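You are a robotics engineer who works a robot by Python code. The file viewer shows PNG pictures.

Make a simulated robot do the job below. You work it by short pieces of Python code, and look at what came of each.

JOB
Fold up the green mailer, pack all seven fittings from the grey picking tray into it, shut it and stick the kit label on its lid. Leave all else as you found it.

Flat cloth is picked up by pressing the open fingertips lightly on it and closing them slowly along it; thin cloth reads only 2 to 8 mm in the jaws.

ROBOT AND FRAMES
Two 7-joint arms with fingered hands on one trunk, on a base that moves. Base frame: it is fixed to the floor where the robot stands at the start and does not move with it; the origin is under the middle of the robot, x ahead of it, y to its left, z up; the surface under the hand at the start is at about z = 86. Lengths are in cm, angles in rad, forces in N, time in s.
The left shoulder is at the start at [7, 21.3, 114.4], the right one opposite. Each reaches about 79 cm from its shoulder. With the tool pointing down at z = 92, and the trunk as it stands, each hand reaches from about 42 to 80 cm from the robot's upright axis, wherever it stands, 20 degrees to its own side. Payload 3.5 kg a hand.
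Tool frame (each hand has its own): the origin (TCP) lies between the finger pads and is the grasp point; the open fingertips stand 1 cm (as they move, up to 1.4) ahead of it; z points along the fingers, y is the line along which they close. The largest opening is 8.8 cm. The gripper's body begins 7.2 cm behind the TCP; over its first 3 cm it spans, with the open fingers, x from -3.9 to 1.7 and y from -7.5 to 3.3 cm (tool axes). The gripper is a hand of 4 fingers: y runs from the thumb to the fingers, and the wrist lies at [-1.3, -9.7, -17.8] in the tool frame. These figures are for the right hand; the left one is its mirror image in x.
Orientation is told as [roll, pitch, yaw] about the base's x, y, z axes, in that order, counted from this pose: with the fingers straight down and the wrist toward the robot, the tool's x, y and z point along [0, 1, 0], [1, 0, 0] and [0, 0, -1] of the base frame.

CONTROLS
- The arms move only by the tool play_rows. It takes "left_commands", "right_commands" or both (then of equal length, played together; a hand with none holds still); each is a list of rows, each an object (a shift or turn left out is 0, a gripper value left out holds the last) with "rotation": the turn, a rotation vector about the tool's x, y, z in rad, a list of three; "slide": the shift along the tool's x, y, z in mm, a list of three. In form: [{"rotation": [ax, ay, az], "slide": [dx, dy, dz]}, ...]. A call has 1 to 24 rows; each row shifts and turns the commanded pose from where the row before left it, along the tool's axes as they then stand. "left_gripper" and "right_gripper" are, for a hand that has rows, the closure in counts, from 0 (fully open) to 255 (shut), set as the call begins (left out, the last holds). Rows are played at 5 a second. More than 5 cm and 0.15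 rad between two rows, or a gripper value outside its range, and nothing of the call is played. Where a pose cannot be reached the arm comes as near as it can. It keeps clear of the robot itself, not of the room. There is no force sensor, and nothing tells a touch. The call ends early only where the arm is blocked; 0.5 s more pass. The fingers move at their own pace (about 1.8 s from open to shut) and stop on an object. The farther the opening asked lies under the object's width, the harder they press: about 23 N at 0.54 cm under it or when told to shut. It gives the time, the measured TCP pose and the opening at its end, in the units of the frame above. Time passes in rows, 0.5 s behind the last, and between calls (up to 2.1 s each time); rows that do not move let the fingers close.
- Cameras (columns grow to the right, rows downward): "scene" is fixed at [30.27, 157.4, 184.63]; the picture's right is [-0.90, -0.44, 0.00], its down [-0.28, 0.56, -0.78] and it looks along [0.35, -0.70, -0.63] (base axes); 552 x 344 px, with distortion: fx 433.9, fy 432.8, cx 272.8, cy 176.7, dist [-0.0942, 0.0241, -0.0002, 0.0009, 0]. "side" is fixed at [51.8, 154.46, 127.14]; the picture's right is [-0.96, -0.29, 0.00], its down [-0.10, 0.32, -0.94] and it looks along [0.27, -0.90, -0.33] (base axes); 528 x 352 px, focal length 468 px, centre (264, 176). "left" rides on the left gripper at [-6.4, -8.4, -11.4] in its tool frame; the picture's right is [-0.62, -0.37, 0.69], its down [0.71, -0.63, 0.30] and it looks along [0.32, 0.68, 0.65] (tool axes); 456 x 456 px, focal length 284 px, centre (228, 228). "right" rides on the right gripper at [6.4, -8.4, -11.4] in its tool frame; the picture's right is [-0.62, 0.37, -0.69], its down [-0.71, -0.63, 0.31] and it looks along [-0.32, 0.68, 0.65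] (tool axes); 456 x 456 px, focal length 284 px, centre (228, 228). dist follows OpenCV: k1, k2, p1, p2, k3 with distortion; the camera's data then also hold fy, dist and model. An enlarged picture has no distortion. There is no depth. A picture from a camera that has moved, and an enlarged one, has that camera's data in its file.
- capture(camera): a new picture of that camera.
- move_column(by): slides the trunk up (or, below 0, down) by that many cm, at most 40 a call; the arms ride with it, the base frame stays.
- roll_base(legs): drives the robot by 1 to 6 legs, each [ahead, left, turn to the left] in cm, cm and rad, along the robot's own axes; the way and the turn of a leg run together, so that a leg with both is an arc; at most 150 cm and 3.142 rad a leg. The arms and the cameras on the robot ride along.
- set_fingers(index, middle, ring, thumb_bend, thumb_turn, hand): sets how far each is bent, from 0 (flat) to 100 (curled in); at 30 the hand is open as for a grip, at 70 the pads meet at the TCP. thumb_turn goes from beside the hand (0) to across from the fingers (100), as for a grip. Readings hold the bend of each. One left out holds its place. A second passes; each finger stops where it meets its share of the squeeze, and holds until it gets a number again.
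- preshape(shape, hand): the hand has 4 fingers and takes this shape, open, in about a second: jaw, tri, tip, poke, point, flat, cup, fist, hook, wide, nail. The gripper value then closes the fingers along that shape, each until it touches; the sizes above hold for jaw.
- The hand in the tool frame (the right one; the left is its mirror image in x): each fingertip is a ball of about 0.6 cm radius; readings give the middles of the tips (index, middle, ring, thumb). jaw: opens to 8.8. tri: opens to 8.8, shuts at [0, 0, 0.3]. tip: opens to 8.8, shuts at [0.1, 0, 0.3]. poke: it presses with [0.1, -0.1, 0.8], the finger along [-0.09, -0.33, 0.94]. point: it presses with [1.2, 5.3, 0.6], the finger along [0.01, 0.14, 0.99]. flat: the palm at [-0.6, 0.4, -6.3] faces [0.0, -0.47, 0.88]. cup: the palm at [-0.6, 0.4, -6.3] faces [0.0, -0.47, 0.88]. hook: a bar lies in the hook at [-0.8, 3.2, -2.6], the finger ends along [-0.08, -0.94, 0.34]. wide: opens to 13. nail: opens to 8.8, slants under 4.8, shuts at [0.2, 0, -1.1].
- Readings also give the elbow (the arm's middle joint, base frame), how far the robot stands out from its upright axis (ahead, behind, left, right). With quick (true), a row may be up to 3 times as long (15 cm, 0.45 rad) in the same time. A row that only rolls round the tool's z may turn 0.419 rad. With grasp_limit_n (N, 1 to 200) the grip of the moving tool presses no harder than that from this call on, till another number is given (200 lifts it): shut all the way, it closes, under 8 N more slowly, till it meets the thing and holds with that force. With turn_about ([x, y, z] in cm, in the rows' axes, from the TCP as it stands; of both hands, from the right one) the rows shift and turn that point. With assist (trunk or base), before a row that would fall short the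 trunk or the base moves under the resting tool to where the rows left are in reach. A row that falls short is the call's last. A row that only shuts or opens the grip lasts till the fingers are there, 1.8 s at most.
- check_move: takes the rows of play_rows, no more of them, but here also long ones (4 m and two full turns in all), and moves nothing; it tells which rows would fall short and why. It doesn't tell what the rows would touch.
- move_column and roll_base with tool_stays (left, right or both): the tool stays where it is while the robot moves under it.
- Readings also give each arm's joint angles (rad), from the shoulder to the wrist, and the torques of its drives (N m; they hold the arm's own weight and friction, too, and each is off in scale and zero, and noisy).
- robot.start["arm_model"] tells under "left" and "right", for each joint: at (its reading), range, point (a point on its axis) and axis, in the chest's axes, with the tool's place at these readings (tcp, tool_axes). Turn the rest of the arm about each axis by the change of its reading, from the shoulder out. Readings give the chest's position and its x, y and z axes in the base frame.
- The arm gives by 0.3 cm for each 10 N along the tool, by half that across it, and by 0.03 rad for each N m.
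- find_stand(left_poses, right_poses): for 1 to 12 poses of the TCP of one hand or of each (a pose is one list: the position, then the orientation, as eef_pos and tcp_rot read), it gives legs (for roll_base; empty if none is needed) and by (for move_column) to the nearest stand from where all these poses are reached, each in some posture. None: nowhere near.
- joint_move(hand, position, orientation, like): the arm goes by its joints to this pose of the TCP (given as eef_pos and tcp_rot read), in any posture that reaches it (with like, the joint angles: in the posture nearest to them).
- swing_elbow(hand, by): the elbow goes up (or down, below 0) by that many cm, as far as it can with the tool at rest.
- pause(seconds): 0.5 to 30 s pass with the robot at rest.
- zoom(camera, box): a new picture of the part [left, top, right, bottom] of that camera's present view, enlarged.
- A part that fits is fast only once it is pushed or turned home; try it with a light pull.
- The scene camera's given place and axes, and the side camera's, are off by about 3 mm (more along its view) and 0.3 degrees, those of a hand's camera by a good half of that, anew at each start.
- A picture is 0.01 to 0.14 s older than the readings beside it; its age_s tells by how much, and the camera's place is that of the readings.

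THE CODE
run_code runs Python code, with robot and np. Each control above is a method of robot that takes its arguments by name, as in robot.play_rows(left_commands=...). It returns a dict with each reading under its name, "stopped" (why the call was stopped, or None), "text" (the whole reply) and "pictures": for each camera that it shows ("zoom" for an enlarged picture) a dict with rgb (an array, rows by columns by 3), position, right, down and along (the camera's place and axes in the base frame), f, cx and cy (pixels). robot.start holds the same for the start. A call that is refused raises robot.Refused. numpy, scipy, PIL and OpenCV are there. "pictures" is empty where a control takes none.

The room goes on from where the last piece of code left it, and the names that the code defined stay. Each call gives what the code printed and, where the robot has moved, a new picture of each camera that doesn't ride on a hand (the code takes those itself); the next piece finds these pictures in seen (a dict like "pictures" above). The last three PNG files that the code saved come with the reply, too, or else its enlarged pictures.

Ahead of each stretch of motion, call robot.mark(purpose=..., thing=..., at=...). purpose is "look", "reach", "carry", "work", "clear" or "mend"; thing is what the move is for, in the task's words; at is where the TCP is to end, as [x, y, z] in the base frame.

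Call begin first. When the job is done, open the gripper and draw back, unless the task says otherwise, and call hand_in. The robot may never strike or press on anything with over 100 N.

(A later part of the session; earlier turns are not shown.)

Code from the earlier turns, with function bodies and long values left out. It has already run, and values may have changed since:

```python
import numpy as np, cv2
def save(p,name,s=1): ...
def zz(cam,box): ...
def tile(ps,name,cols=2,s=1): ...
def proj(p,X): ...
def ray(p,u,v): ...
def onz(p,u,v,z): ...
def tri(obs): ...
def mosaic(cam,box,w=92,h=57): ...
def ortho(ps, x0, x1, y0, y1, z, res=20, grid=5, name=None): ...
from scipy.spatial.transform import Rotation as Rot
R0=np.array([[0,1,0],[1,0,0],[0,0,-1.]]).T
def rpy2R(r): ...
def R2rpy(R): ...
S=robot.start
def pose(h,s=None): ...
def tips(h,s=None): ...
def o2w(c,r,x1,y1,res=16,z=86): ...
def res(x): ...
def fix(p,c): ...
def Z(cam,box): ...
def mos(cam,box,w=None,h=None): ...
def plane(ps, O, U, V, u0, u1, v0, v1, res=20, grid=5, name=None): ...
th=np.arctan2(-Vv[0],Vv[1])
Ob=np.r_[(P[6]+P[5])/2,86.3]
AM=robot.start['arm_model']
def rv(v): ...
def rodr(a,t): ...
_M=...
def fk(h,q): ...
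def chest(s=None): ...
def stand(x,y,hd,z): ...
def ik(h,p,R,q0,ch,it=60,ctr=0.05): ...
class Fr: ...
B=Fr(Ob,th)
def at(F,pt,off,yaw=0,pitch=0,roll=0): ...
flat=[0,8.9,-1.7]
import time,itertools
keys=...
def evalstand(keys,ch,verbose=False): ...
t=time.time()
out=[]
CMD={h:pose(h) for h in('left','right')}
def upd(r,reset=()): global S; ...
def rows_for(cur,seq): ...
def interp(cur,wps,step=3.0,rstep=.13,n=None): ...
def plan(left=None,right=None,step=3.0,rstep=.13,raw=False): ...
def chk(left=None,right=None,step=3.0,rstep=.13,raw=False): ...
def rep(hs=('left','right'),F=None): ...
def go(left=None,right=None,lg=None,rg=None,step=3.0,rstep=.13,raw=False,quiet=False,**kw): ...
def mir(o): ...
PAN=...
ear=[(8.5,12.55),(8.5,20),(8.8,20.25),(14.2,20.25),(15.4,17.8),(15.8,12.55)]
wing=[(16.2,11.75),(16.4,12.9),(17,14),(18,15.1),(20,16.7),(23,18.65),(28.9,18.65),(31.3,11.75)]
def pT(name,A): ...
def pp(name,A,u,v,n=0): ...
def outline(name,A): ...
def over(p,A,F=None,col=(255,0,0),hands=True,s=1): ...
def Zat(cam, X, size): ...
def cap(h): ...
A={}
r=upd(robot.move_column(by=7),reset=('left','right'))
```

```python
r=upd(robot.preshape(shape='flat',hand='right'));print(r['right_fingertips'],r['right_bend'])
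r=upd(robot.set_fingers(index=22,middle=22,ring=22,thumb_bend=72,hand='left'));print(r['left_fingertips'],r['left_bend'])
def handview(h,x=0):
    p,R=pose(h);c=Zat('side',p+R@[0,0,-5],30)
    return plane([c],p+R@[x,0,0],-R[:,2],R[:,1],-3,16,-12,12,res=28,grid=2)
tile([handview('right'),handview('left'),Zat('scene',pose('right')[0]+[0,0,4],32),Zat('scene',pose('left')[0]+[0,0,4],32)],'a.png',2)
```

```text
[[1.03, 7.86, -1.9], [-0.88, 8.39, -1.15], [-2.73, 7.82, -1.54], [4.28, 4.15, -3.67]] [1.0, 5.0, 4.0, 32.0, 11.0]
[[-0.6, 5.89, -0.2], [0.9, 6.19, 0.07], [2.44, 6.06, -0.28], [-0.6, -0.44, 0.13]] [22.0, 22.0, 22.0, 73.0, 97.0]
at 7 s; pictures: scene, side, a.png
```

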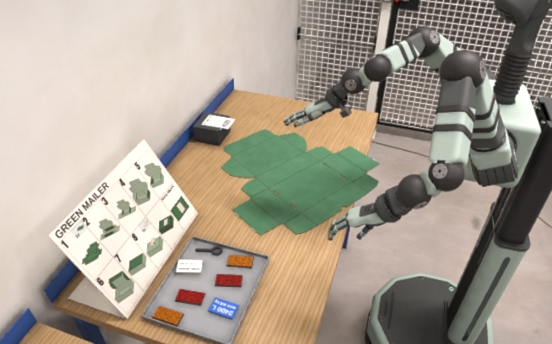

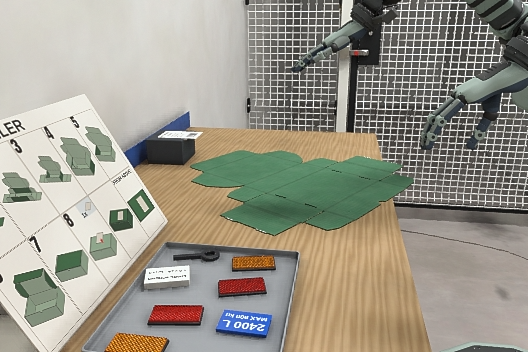

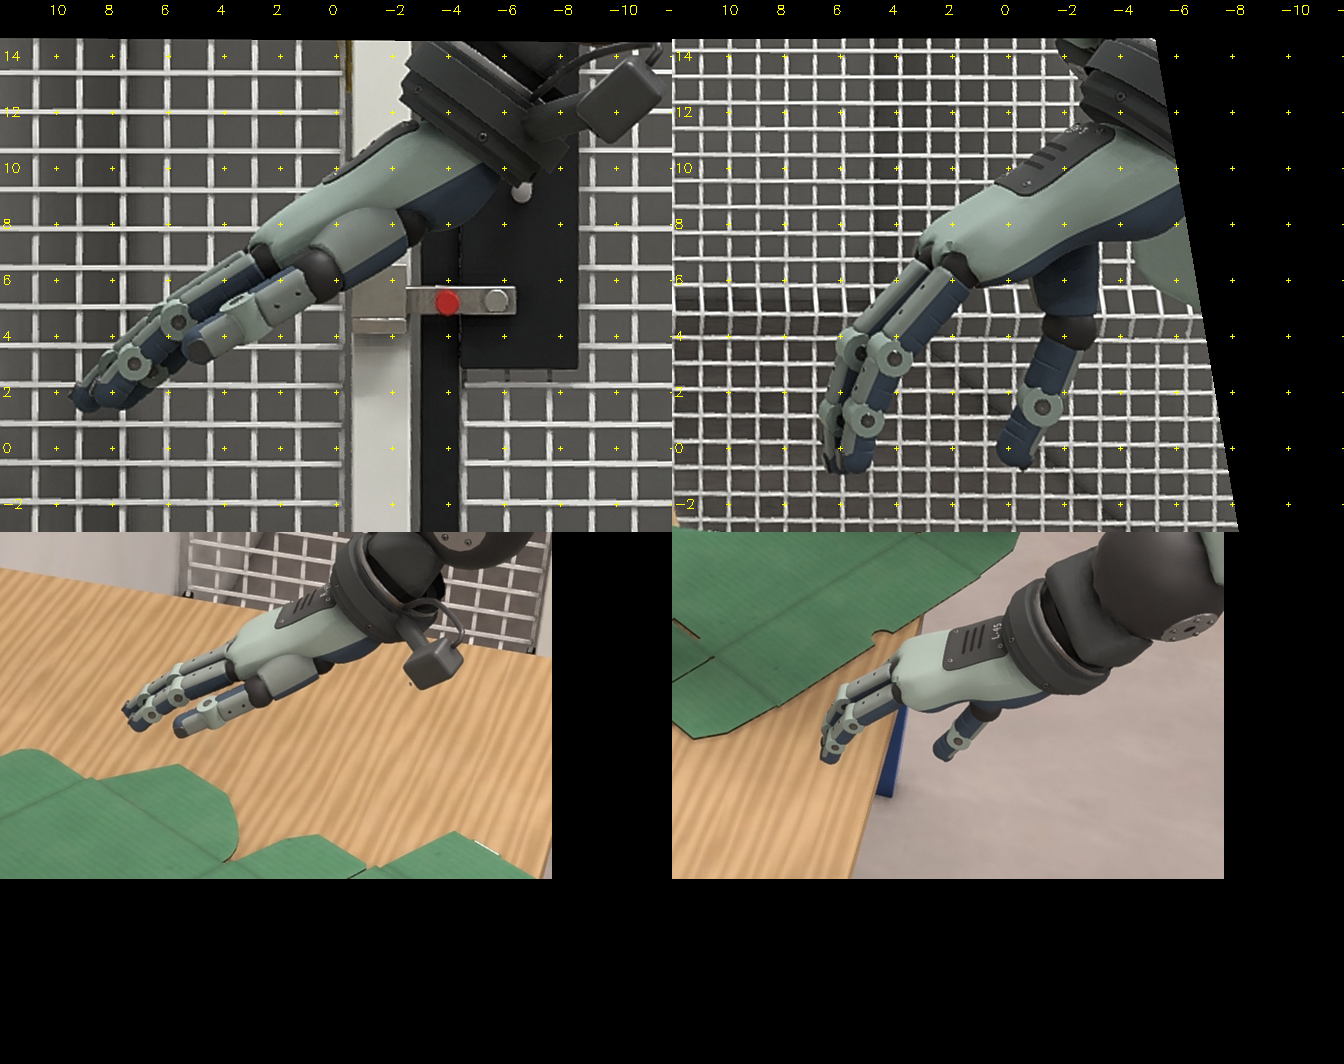

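```python
print(S['right_fingertips'],S['right_bend'],S['left_fingertips'])
def sim(h,seq,q=None,ch=None):
    q=np.array(S[h+'_joint angles']) if q is None else q;ch=ch or chest();o=[]
    for p,R in seq:
        q,e,m,pts=ik(h,p,R,q,ch,40);o.append('%.1f/%.2f'%(e,m))
    print(h,' '.join(o),q.round(2));return q
thL=np.array(S['left_fingertips'][3]);mdR=np.array(S['right_fingertips'][1])
for yaw,pit in[(0,35),(15,35),(15,28),(-15,35)]:
    w=[at(B,[-22,-6,6],thL,yaw,pit*.8),at(B,[-18.5,-11.3,-1.7],thL,yaw,pit),at(B,[-14.8,-11.3,-1.7],thL,yaw,pit)]
    print(yaw,pit);sim('left',interp(CMD['left'],w,6,.3))
wl=[at(B,[-22,-6,6],thL,5,28),at(B,[-18.5,-11.3,-1.2],thL,5,33)]
wr=[at(B,[1.5,-14,8],mdR,75,0),at(B,[1.5,-16,2.5],mdR,82,0)]
chk(wl,wr,step=4);
```

```text
[[0.94, 7.94, -2.09], [-0.94, 8.88, -1.61], [-2.75, 7.88, -1.54], [3.44, 4.71, -3.96]] [1.0, 0.0, 3.0, 70.0, 0.0] [[-0.6, 5.89, -0.2], [0.9, 6.19, 0.07], [2.44, 6.06, -0.28], [-0.6, -0.44, 0.13]]
0 35
left 0.0/0.19 0.0/0.02 7.0/0.02 11.6/0.02 12.1/0.02 7.5/0.02 0.0/0.04 0.0/0.24 0.0/0.38 [ 0.73  0.63  1.13  2.07 -1.07  0.61 -2.62]
15 35
left 0.0/0.16 2.2/0.02 10.8/0.02 17.0/0.02 17.0/0.02 11.1/0.02 8.3/0.02 4.3/0.02 1.0/0.02 [ 0.36  0.46  1.45  2.03 -1.32  0.61 -2.98]
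15 28
left 0.0/0.17 1.5/0.02 9.8/0.02 15.9/0.02 16.6/0.02 14.9/0.02 10.9/0.02 6.0/0.02 1.4/0.02 [ 0.48  0.44  1.38  2.07 -1.38  0.82 -2.98]
-15 35
left 0.0/0.21 0.0/0.07 3.0/0.02 6.1/0.02 5.8/0.02 1.9/0.02 0.0/0.11 0.0/0.30 0.0/0.48 [ 1.15  0.63  0.74  2.04 -0.93  0.47 -2.25]
check 13 rows: left hand would fall short: row 4, 5, 6, 7, 8, 9, 10, 11, 12, 13 (row 4: joint 4 at its end (1 is at the shoulder); short by 3.7 cm and 0.07 rad; another posture of the arm reaches the last pose; with assist the robot looks for a place from which the rows are in reach)
left fingertips at the last pose, as now bent (base frame): [[52.6, 40.7, 89.1], [53.5, 41.9, 89.0], [53.6, 43.5, 89.2], [47.9, 42.3, 85.3]]
right fingertips at the last pose, as now bent (base frame): [[62.0, 30.0, 89.4], [64.1, 29.8, 89.0], [65.0, 27.9, 88.8], [58.2, 28.5, 91.2]]
at 7 s; pictures: scene, side
```

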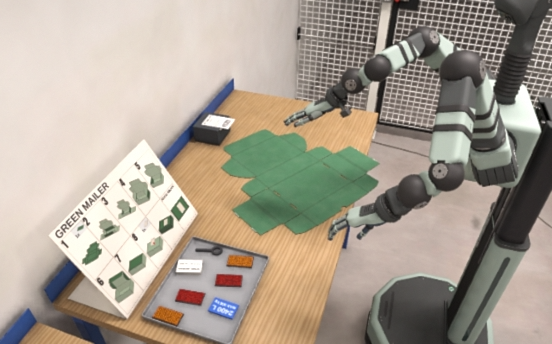

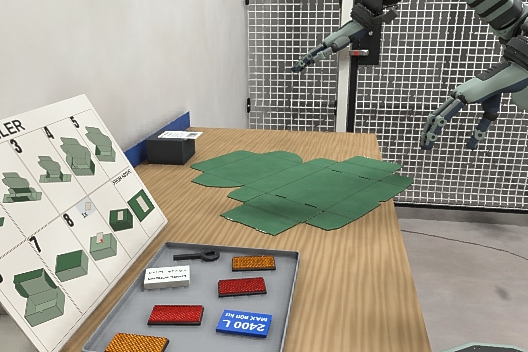

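```python
def farc(a,r=6.3,n=-.72,v=-11.3): return pp('F',{'F':a},-8.2-r,v,n)
for yaw,pit in[(-15,30),(-25,30),(-5,28)]:
    wl=[at(B,[-11,12,13],thL,5,0),at(B,[-15,-8,8],thL,yaw,pit*.4),at(B,[-18,-11.3,1],thL,yaw,pit*.85),at(B,[-17.6,-11.3,-1.3],thL,yaw,pit)]
    arc=[at(B,[-15,-11.3,-1.5],thL,yaw,pit)]+[at(B,farc(a),thL,yaw*max(0,1-a/120),pit*max(0,1-a/90)) for a in range(10,121,22)]
    print(yaw,pit);sim('left',interp(CMD['left'],wl+arc,5,.2))
    r=robot.check_move(left_commands=rows_for(CMD['left'],interp(CMD['left'],wl+arc,n=24)));print(r['text'][:400])
```

```text
-15 30
left 0.0/0.34 0.0/0.33 0.0/0.35 0.0/0.39 0.0/0.44 0.0/0.51 0.0/0.58 0.0/0.47 0.0/0.36 0.0/0.26 0.0/0.20 0.0/0.19 0.0/0.34 0.0/0.36 0.0/0.28 0.0/0.40 0.0/0.57 [ 1.81  0.17  1.07  1.85  0.75  0.46 -0.55]
left hand would fall short: row 24 (row 24: the arm would meet the other arm; short by 2.2 cm and 0.052 rad; another posture of the arm reaches the last pose; with assist the robot looks for a place from which the rows are in reach)
left fingertips at the last pose, as now bent (base frame): [[65.3, 34.6, 92.7], [66.1, 35.8, 92.4], [66.6, 37.3, 92.8], [59.5, 37.1, 92.3]]
-25 30
left 0.0/0.34 0.0/0.33 0.0/0.35 0.0/0.39 0.0/0.43 0.0/0.49 0.0/0.57 0.0/0.53 0.0/0.42 0.0/0.34 0.0/0.28 0.0/0.24 0.0/0.28 0.0/0.46 0.0/0.35 0.0/0.31 0.0/0.43 0.0/0.55 [ 1.85  0.15  1.03  1.86  0.71  0.44 -0.52]
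left hand would fall short: row 24 (row 24: the arm would meet the other arm; short by 2.3 cm and 0.087 rad; another posture of the arm reaches the last pose; with assist the robot looks for a place from which the rows are in reach)
left fingertips at the last pose, as now bent (base frame): [[65.3, 34.6, 92.7], [66.2, 35.8, 92.4], [66.6, 37.3, 92.8], [59.5, 37.1, 92.3]]
-5 28
left 0.0/0.34 0.0/0.33 0.0/0.35 0.0/0.39 0.0/0.44 0.0/0.50 0.0/0.58 0.0/0.47 0.0/0.35 0.0/0.24 0.0/0.17 0.0/0.15 0.0/0.25 0.0/0.35 0.0/0.26 0.0/0.41 0.0/0.60 [ 1.75  0.2   1.15  1.85  0.81  0.49 -0.6 ]
left hand would fall short: row 17 (row 17: the arm would meet the other arm; short by 2.9 cm and 0.07 rad; another posture of the arm reaches the last pose; with assist the robot looks for a place from which the rows are in reach)
left fingertips at the last pose, as now bent (base frame): [[65.3, 34.6, 92.7], [66.2, 35.8, 92.4], [66.6, 37.3, 92.8], [59.5, 37.1, 92.3]]
at 7 s; pictures: scene, side
```

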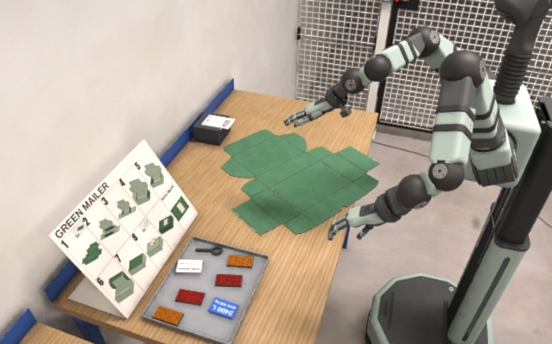

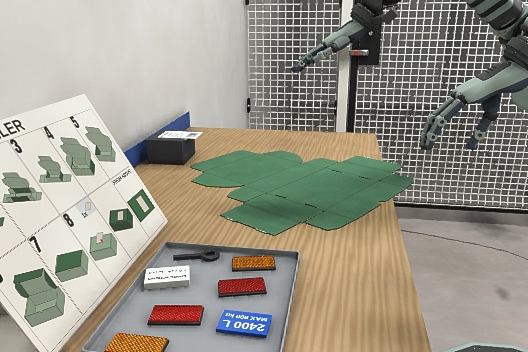

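```python
yaw,pit=-15,30
wl=[at(B,[-11,12,13],thL,5,0),at(B,[-15,-8,8],thL,yaw,pit*.4),at(B,[-18,-11.3,1],thL,yaw,pit*.85),at(B,[-17.8,-11.3,-1.1],thL,yaw,pit)]
wr=[at(B,[4,-16,12],mdR,70,0),at(B,[2,-17,5],mdR,82,0),at(B,[2,-17,1.6],mdR,82,0)]
r=chk(wl,wr,step=4)
if 'short' not in r['text']:
    robot.mark(purpose='reach',thing='green mailer',at=[float(v) for v in wl[-1][0]])
    go(wl,wr,step=4)
    tile([over(cap('left'),A),over(cap('right'),A),over(Zat('scene',B.w([-8,-12,2]),45),A),over(Zat('side',B.w([-8,-12,2]),45),A)],'a.png',2,1.3)
```

```text
check 17 rows: every row is in reach
left fingertips at the last pose, as now bent (base frame): [[52.6, 38.7, 88.9], [53.8, 39.6, 88.7], [54.5, 41.0, 89.0], [48.5, 42.0, 85.4]]
right fingertips at the last pose, as now bent (base frame): [[62.0, 28.9, 88.5], [64.1, 28.7, 88.1], [65.0, 26.8, 87.9], [58.2, 27.4, 90.3]]
left tcp [49.17 42.41 85.59] box [-17.36 -10.7   -0.71] err [-0.02  0.1   0.06] rot [-0.001  0.002 -0.   ] w 4.77 
   tips [[-12.68, -12.57, 2.4], [-11.91, -11.22, 2.31], [-11.79, -9.66, 2.55], [-17.83, -11.2, -1.04]] q [1.429, 0.272, 0.18, 2.136, -1.407, 0.675, -2.155]
right tcp [58.74 21.96 86.34] box [ -0.35 -25.54   0.04] err [-0.18  0.12  0.05] rot [ 0.003  0.004 -0.001] w 8.06 
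   tips [[-0.16, -17.55, 2.15], [1.84, -16.88, 1.66], [3.34, -18.16, 1.66], [-3.08, -20.4, 4.02]] q [1.798, 1.047, 0.73, 2.061, 0.281, 0.173, -1.644]
at 12 s; pictures: scene, side, a.png
```

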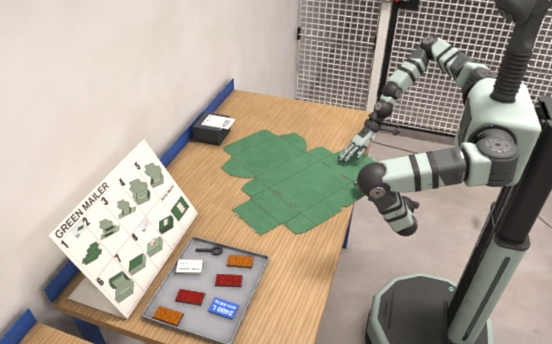

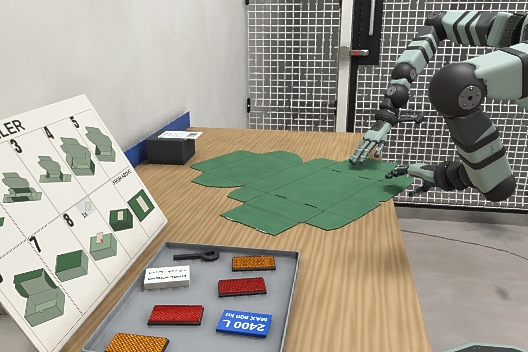

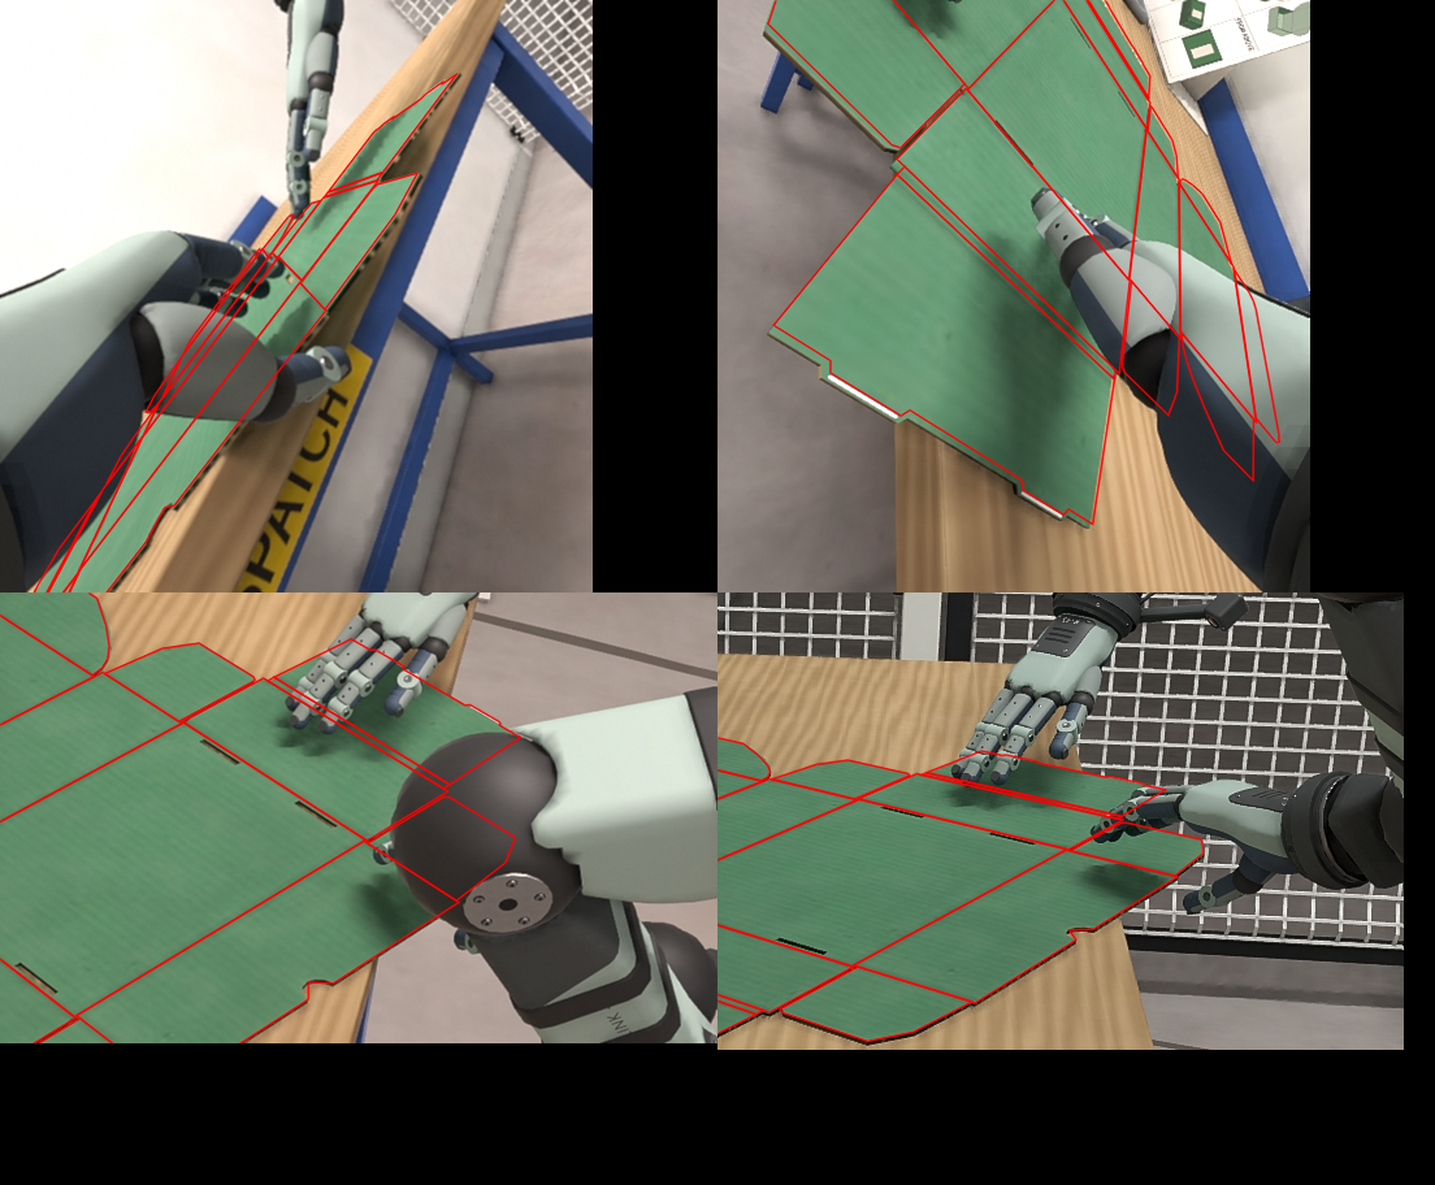

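```python
robot.mark(purpose='work',thing='green mailer front wall',at=[float(v) for v in at(B,farc(60),thL,-8,10)[0]])
wr=[at(B,[2,-17,0.05],mdR,82,0)]
wl=[at(B,[-16.8,-11.3,-1.5],thL,yaw,pit)]
go(wl,wr,step=.6)
arc=[at(B,[-15.2,-11.3,-1.5],thL,yaw,pit)]+[at(B,farc(a),thL,yaw*max(0,1-a/120),pit*max(0,1-a/90)) for a in range(0,51,10)]
r=chk(arc,step=1)
if 'short' not in r['text']:
    go(arc,step=1.0);rep(['right'])
A={'F':50}
tile([over(cap('left'),A),over(cap('right'),A),over(Zat('scene',B.w([-4,0,2]),60),A),over(Zat('side',B.w([-4,0,2]),50),A)],'a.png',2,1.3)
```

```text
left tcp [50.1  41.93 85.41] box [-16.32 -10.76  -0.89] err [0.02 0.04 0.28] rot [-0.001  0.002 -0.   ] w 4.77 
   tips [[-11.64, -12.63, 2.22], [-10.87, -11.29, 2.13], [-10.75, -9.73, 2.37], [-16.78, -11.26, -1.22]] q [1.424, 0.326, 0.26, 2.119, -1.292, 0.667, -2.124]
right tcp [58.76 21.86 84.9 ] box [ -0.29 -25.62  -1.4 ] err [-0.12  0.04  0.16] rot [ 0.004  0.001 -0.001] w 8.06 
   tips [[-0.1, -17.64, 0.72], [1.87, -16.91, 0.28], [3.47, -18.09, 0.38], [-3.03, -20.49, 2.59]] q [1.759, 1.037, 0.723, 2.037, 0.241, 0.176, -1.669]
check 9 rows: every row is in reach
left fingertips at the last pose, as now bent (base frame): [[58.1, 36.7, 92.6], [59.2, 37.8, 92.4], [59.8, 39.2, 92.8], [53.0, 40.0, 90.8]]
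left tcp [53.48 40.47 91.  ] box [-12.64 -10.73   4.7 ] err [-0.32  0.03  0.11] rot [ 0.     0.002 -0.002] w 5.44 
   tips [[-7.11, -12.2, 6.24], [-6.53, -10.78, 6.05], [-6.5, -9.22, 6.36], [-13.61, -10.93, 4.19]] q [2.0, 0.143, 0.503, 2.251, -0.124, 0.86, -0.88]
right tcp [58.85 21.78 85.31] box [ -0.17 -25.66  -0.99] err [-0.01  0.    0.57] rot [ 0.028 -0.003 -0.014] w 0.0 
   tips [[0.1, -17.64, 1.37], [2.26, -16.86, 1.03], [3.82, -18.0, 1.34], [-2.86, -20.59, 3.1]] q [1.77, 1.049, 0.714, 2.042, 0.22, 0.178, -1.67]
at 15 s; pictures: scene, side, a.png
```

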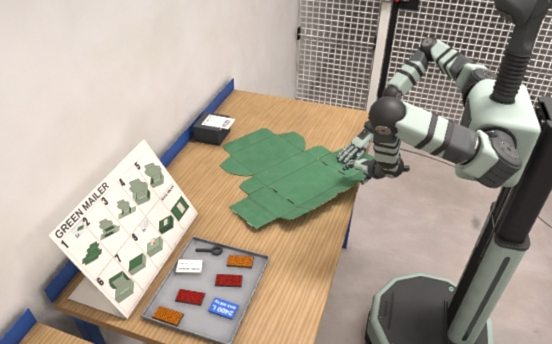

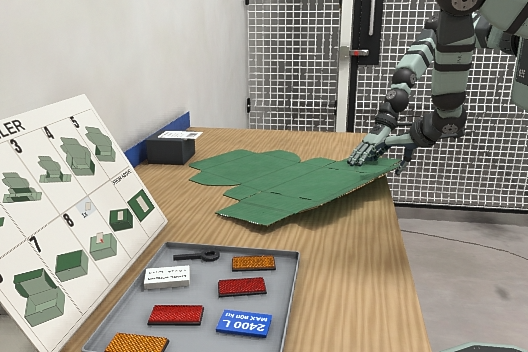

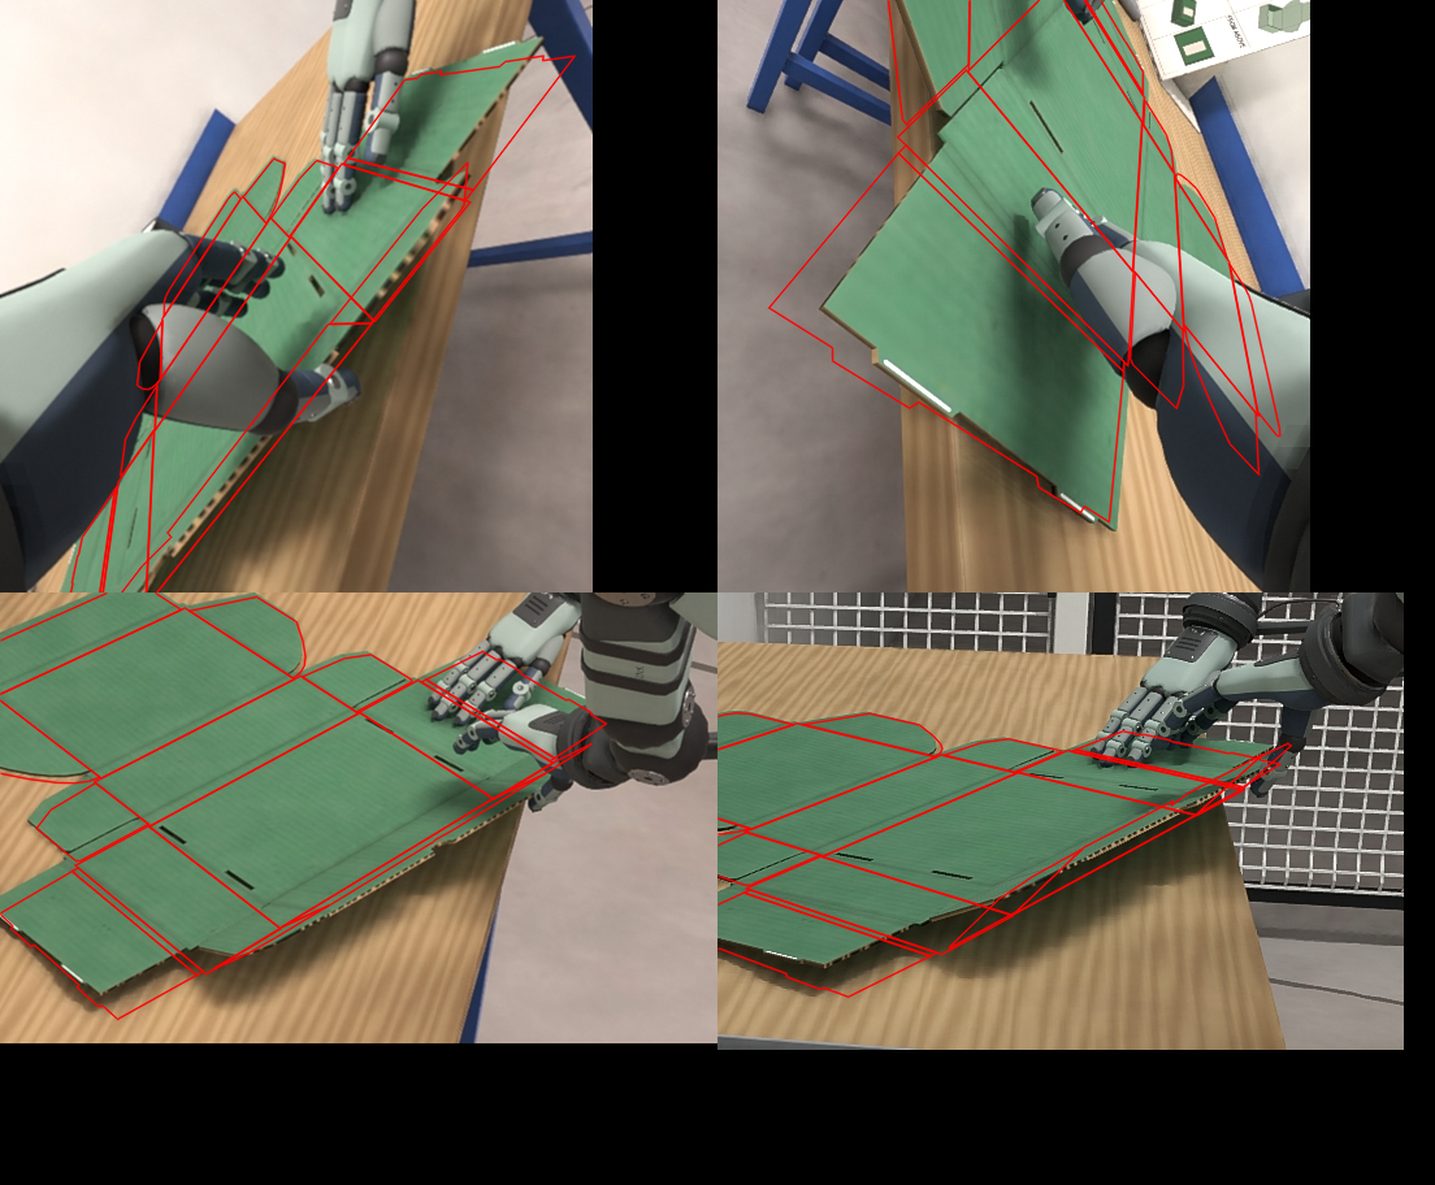

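```python
p1=Zat('side',B.w([-10,14,2]),24);p2=Zat('side',B.w([-11,-11,3]),26);p3=Zat('scene',B.w([-10,14,2]),30);p4=Zat('scene',B.w([-10,-11,3]),32)
tile([p1,p2,p3,p4],'a.png',2,1.5)
print(S['left_joint torques'],S['right_joint torques'],S['left_bend'],S['right_bend'],S['left_elbow'])
```

```text
[19.22, 0.34, 3.7, -1.43, -1.94, 0.87, 0.18] [5.94, -1.42, 1.96, 3.4, 0.53, -0.66, -0.08] [22.0, 22.0, 22.0, 69.0, 98.0] [0.0, 0.0, 0.0, 70.0, 0.0] [44.51, 64.27, 131.13]
at 15 s; pictures: a.png
```

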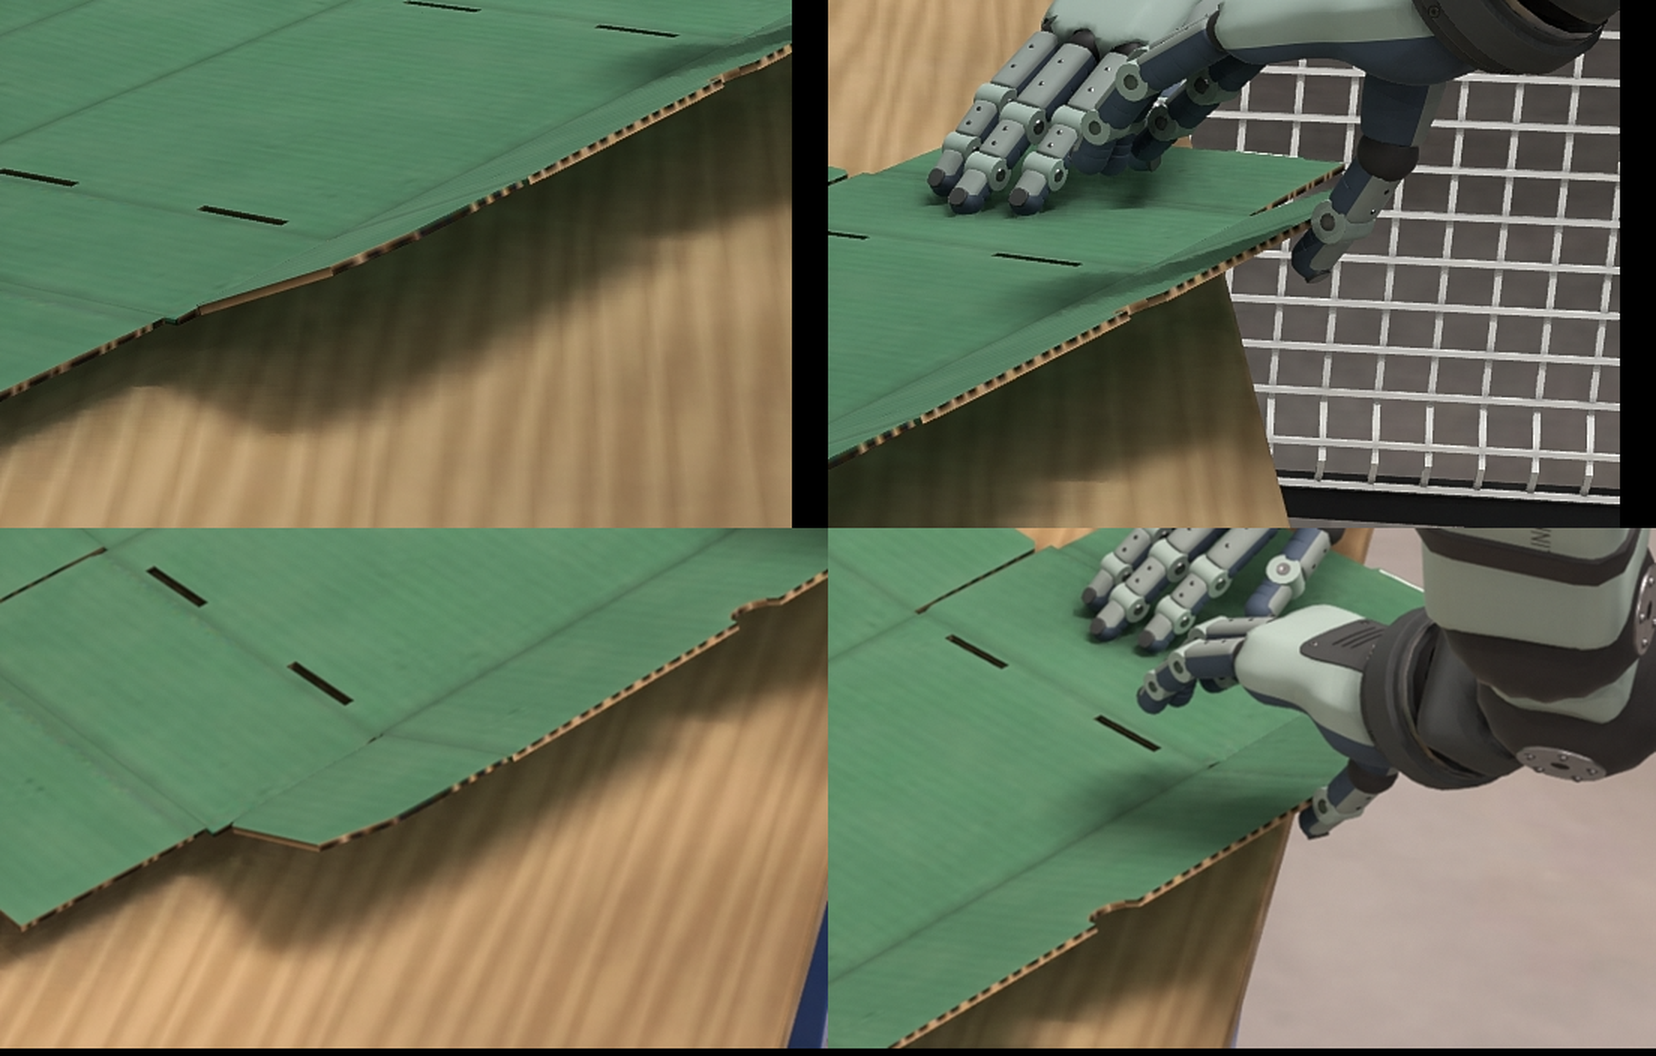

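```python
def T(F,*o):
    X,e=tri(o);print(F.l(X).round(2),np.round(e,2));return F.l(X)
s=1.5
T(B,(p1,722/s,82/s),(p3,737/s,(625-528)/s))
T(B,(p1,285/s,222/s),(p3,351/s,(702-528)/s))
T(B,(p1,76/s,183/s),(p3,205/s,(603-528)/s))
T(B,(p2,(1080-828)/s,263/s),(p4,(1158-828)/s,(748-528)/s))
T(B,(p1,200/s,305/s),(p3,232/s,(827-528)/s))
print(B.l(tips('left')))
```

```text
[-13.82   1.54   5.51] [0.05 0.05]
[-4.64 12.37  1.62] [0.01 0.01]
[ 4.   12.18  0.71] [0.02 0.02]
[ -5.1  -11.96   1.67] [0.01 0.01]
[-7.4  20.69  2.31] [0.04 0.04]
[[ -7.11050848 -12.20457781   6.24320942]
 [ -6.52920989 -10.77723746   6.0490665 ]
 [ -6.49553339  -9.22379533   6.36000614]
 [-13.6074972  -10.92567269   4.19390728]]
at 15 s; pictures: none, as the robot has not moved
```

```python
B0=B
B=Fr(B0.w([1.05,0.15,-.12]),B0.th-np.radians(1.0))
def shift(h,d,F=None):
    F=F or B
    return CMD[h][0]+F.R@np.asarray(d,float),CMD[h][1]
robot.mark(purpose='work',thing='green mailer front wall',at=[float(v) for v in at(B,farc(80),thL,-5,8)[0]])
arc=[at(B,farc(a,r,n),thL,y,p) for a,r,n,y,p in[(48,7.2,-.8,-8,15),(58,6.7,-.72,-7,15),(70,6.4,-.72,-6,12),(80,6.4,-.72,-5,8)]]
print([B.l(a[0]+a[1]@thL).round(2) for a in arc])
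wr=[shift('right',[0,0,-.5])]
r=chk(arc,wr,step=.8)
if 'short' not in r['text']: go(arc,wr,step=.8)
A={'F':80}
def look(A,c=(0,0,4),size=60,hands=('left','right'),name='a.png',s=1.3):
    tile([over(cap(h),A) for h in hands]+[over(Zat('scene',B.w(c),size*1.1),A),over(Zat('side',B.w(c),size),A)],name,2,s)
look(A,(-4,0,3),50)
```

```text
[array([-13.61, -11.3 ,   4.82]), array([-12.36, -11.3 ,   5.3 ]), array([-11.07, -11.3 ,   5.77]), array([-10.02, -11.3 ,   6.18])]
check 6 rows: every row is in reach
left fingertips at the last pose, as now bent (base frame): [[61.8, 35.7, 93.8], [62.9, 36.9, 93.5], [63.4, 38.3, 93.9], [55.8, 39.4, 92.3]]
right fingertips at the last pose, as now bent (base frame): [[62.1, 29.0, 86.5], [64.3, 28.8, 86.2], [65.3, 27.2, 86.4], [58.2, 27.4, 88.3]]
left tcp [56.77 39.21 92.6 ] box [ -9.98 -10.88   6.42] err [-0.43 -0.14  0.05] rot [ 0.002  0.001 -0.001] w 4.05 
   tips [[-4.25, -11.99, 7.43], [-3.78, -10.53, 7.2], [-3.82, -8.98, 7.54], [-9.63, -11.42, 6.53]] q [2.103, 0.047, 0.623, 2.124, 0.197, 0.641, -0.515]
right tcp [58.96 21.84 84.87] box [ -0.7  -25.73  -1.31] err [0.07 0.1  0.63] rot [ 0.029 -0.005 -0.012] w 0.0 
   tips [[-0.62, -17.77, 0.92], [1.24, -17.0, 0.74], [3.05, -18.0, 0.89], [-3.5, -20.71, 2.78]] q [1.754, 1.045, 0.71, 2.033, 0.201, 0.18, -1.681]
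at 17 s; pictures: scene, side, a.png
```

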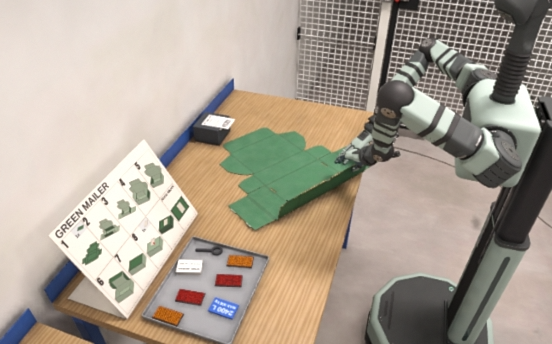

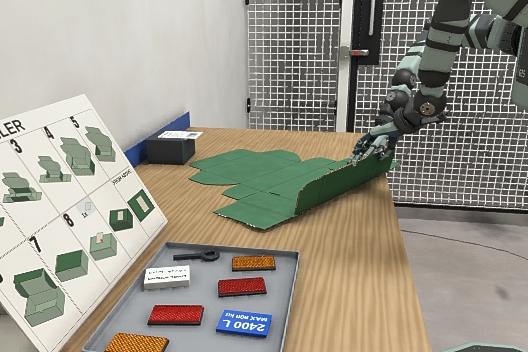

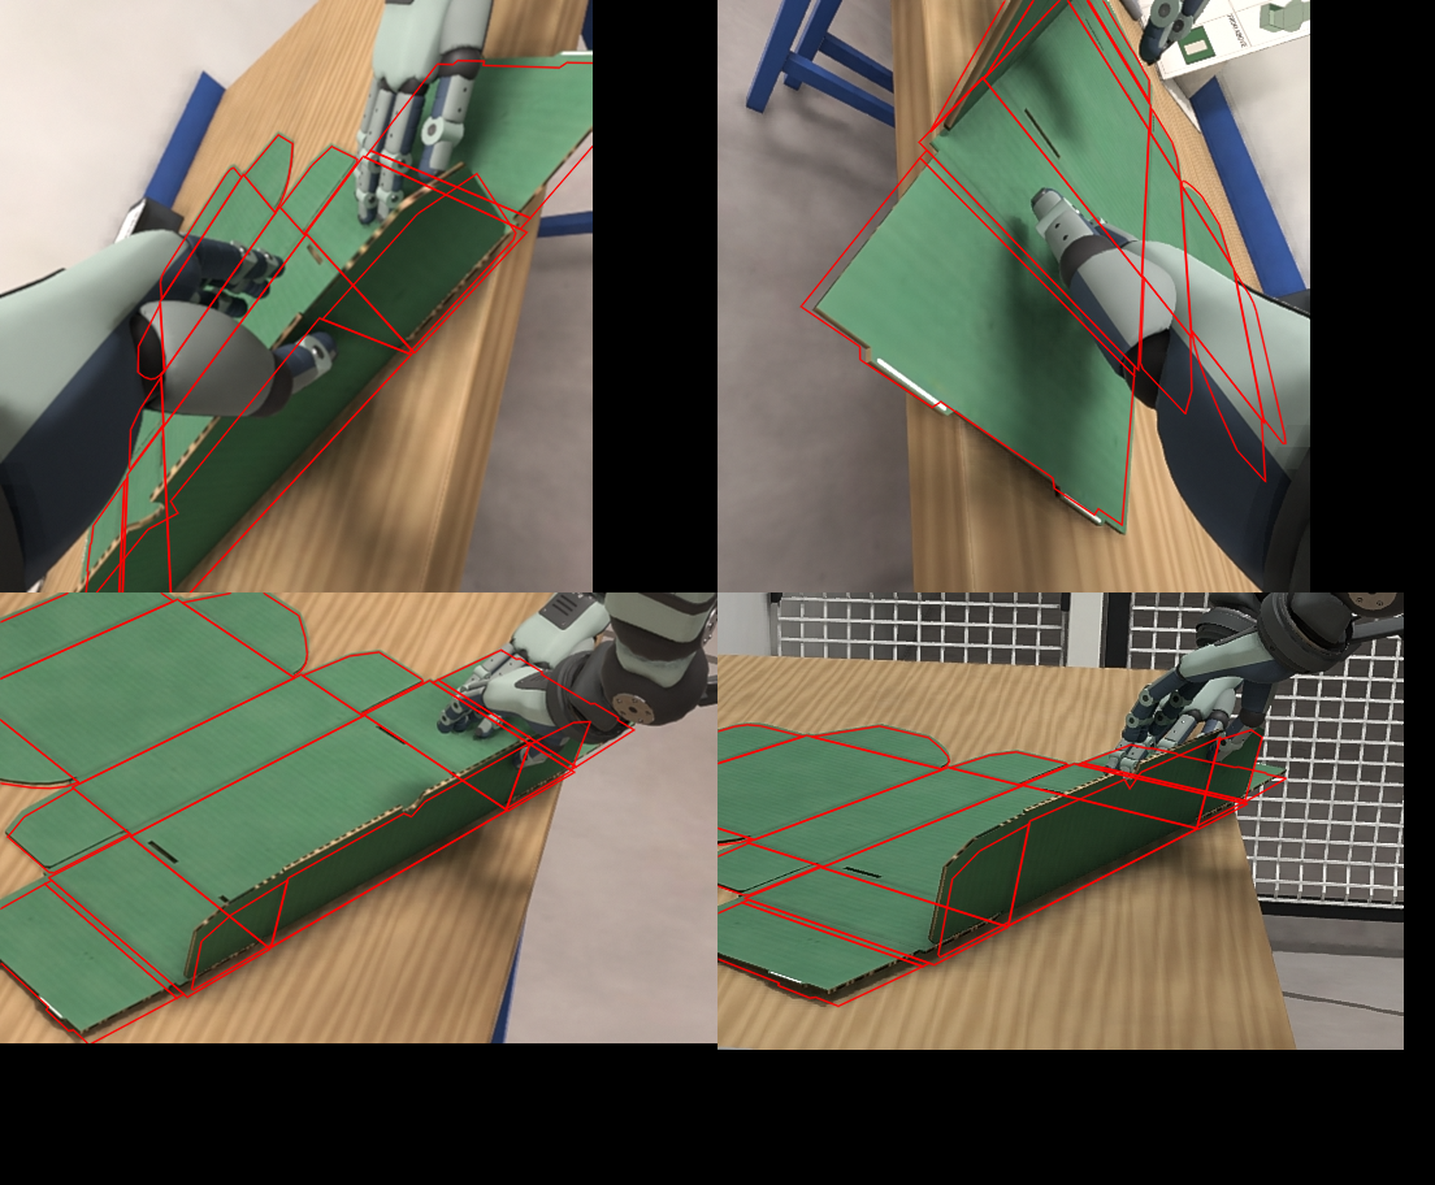

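```python
print(S['left_bend'],S['left_fingertips'])
arc=[at(B,farc(a,r,n),thL,y,p) for a,r,n,y,p in[(92,6.4,-.72,-4,6),(105,6.4,-.72,-3,3),(118,6.4,-.72,-2,0)]]
r=chk(arc,step=.8)
if 'short' not in r['text']: go(arc,step=.8)
print(S['left_bend'],S['left_fingertips']);rep(['right'])
A={'F':118}
look(A,(-4,0,3),50)
```

```text
[22.0, 22.0, 22.0, 75.0, 99.0] [[-0.6, 5.89, -0.2], [0.9, 6.19, 0.07], [2.44, 6.06, -0.28], [-0.5, 0.41, -0.06]]
check 6 rows: every row is in reach
left fingertips at the last pose, as now bent (base frame): [[65.9, 34.2, 92.7], [66.9, 35.4, 92.4], [67.4, 36.8, 92.8], [61.0, 36.8, 92.6]]
left tcp [60.68 37.38 92.55] box [ -5.66 -10.9    6.37] err [-0.29 -0.19  0.25] rot [ 0.001 -0.     0.002] w 3.95 
   tips [[0.2, -11.69, 6.57], [0.55, -10.2, 6.3], [0.47, -8.66, 6.65], [-5.16, -11.64, 6.55]] q [2.103, -0.061, 0.686, 1.874, 0.349, 0.328, -0.367]
[22.0, 22.0, 22.0, 79.0, 88.0] [[-0.6, 5.89, -0.2], [0.9, 6.19, 0.07], [2.44, 6.06, -0.28], [-0.72, 0.53, -0.18]]
right tcp [58.97 21.97 84.86] box [ -0.74 -25.6   -1.32] err [0.02 0.23 0.62] rot [ 0.025 -0.004 -0.009] w 0.0 
   tips [[-0.66, -17.55, 0.91], [1.34, -16.91, 0.56], [2.98, -17.86, 0.85], [-3.55, -20.58, 2.75]] q [1.754, 1.042, 0.71, 2.033, 0.202, 0.18, -1.681]
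at 18 s; pictures: scene, side, a.png
```

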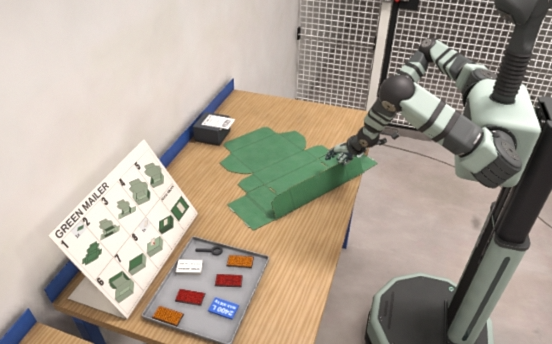

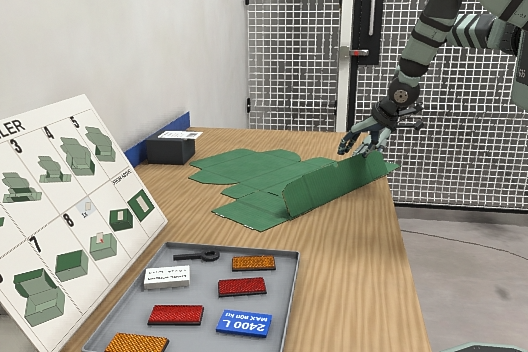

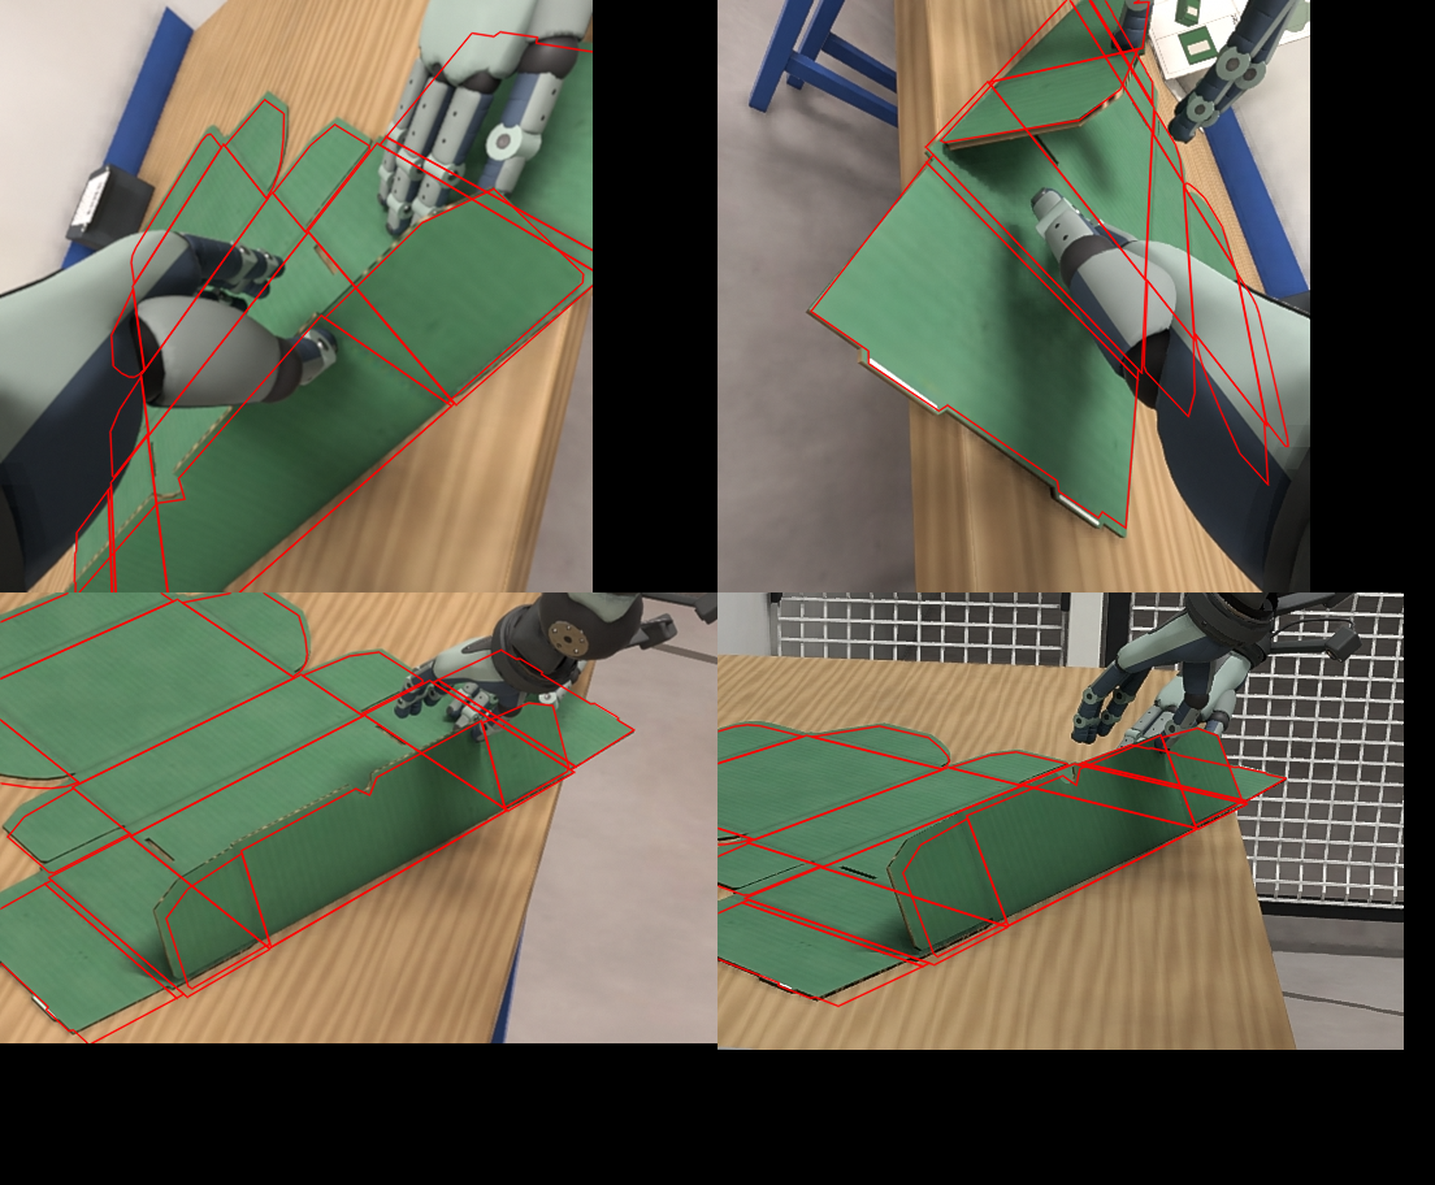

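```python
arc=[at(B,farc(a,r,n),thL,y,p) for a,r,n,y,p in[(105,6.7,-.8,-2,0),(90,6.6,-.9,-1,0),(76,6.5,-.9,0,0)]]
go(arc,step=1.2);print(S['left_bend'],S['left_fingertips']);rep(['right'])
A={'F':90}
look(A,(-4,0,3),50)
```

```text
left tcp [56.53 39.46 92.4 ] box [-10.3  -10.76   6.22] err [-0.1  -0.06  0.  ] rot [ 0.002 -0.002  0.   ] w 3.39 
   tips [[-4.41, -11.35, 6.43], [-4.11, -9.85, 6.16], [-4.24, -8.31, 6.52], [-9.29, -11.52, 6.7]] q [2.136, -0.012, 0.693, 2.073, 0.396, 0.475, -0.29]
[22.0, 22.0, 22.0, 84.0, 80.0] [[-0.6, 5.89, -0.2], [0.9, 6.19, 0.07], [2.44, 6.06, -0.28], [-0.76, 1.01, -0.48]]
right tcp [58.97 21.96 84.81] box [ -0.74 -25.61  -1.37] err [0.03 0.22 0.57] rot [ 0.027 -0.002 -0.007] w 8.08 
   tips [[-0.66, -17.63, 0.94], [1.33, -16.92, 0.53], [2.97, -17.86, 0.81], [-3.55, -20.61, 2.72]] q [1.751, 1.04, 0.71, 2.032, 0.201, 0.18, -1.682]
at 20 s; pictures: scene, side, a.png
```

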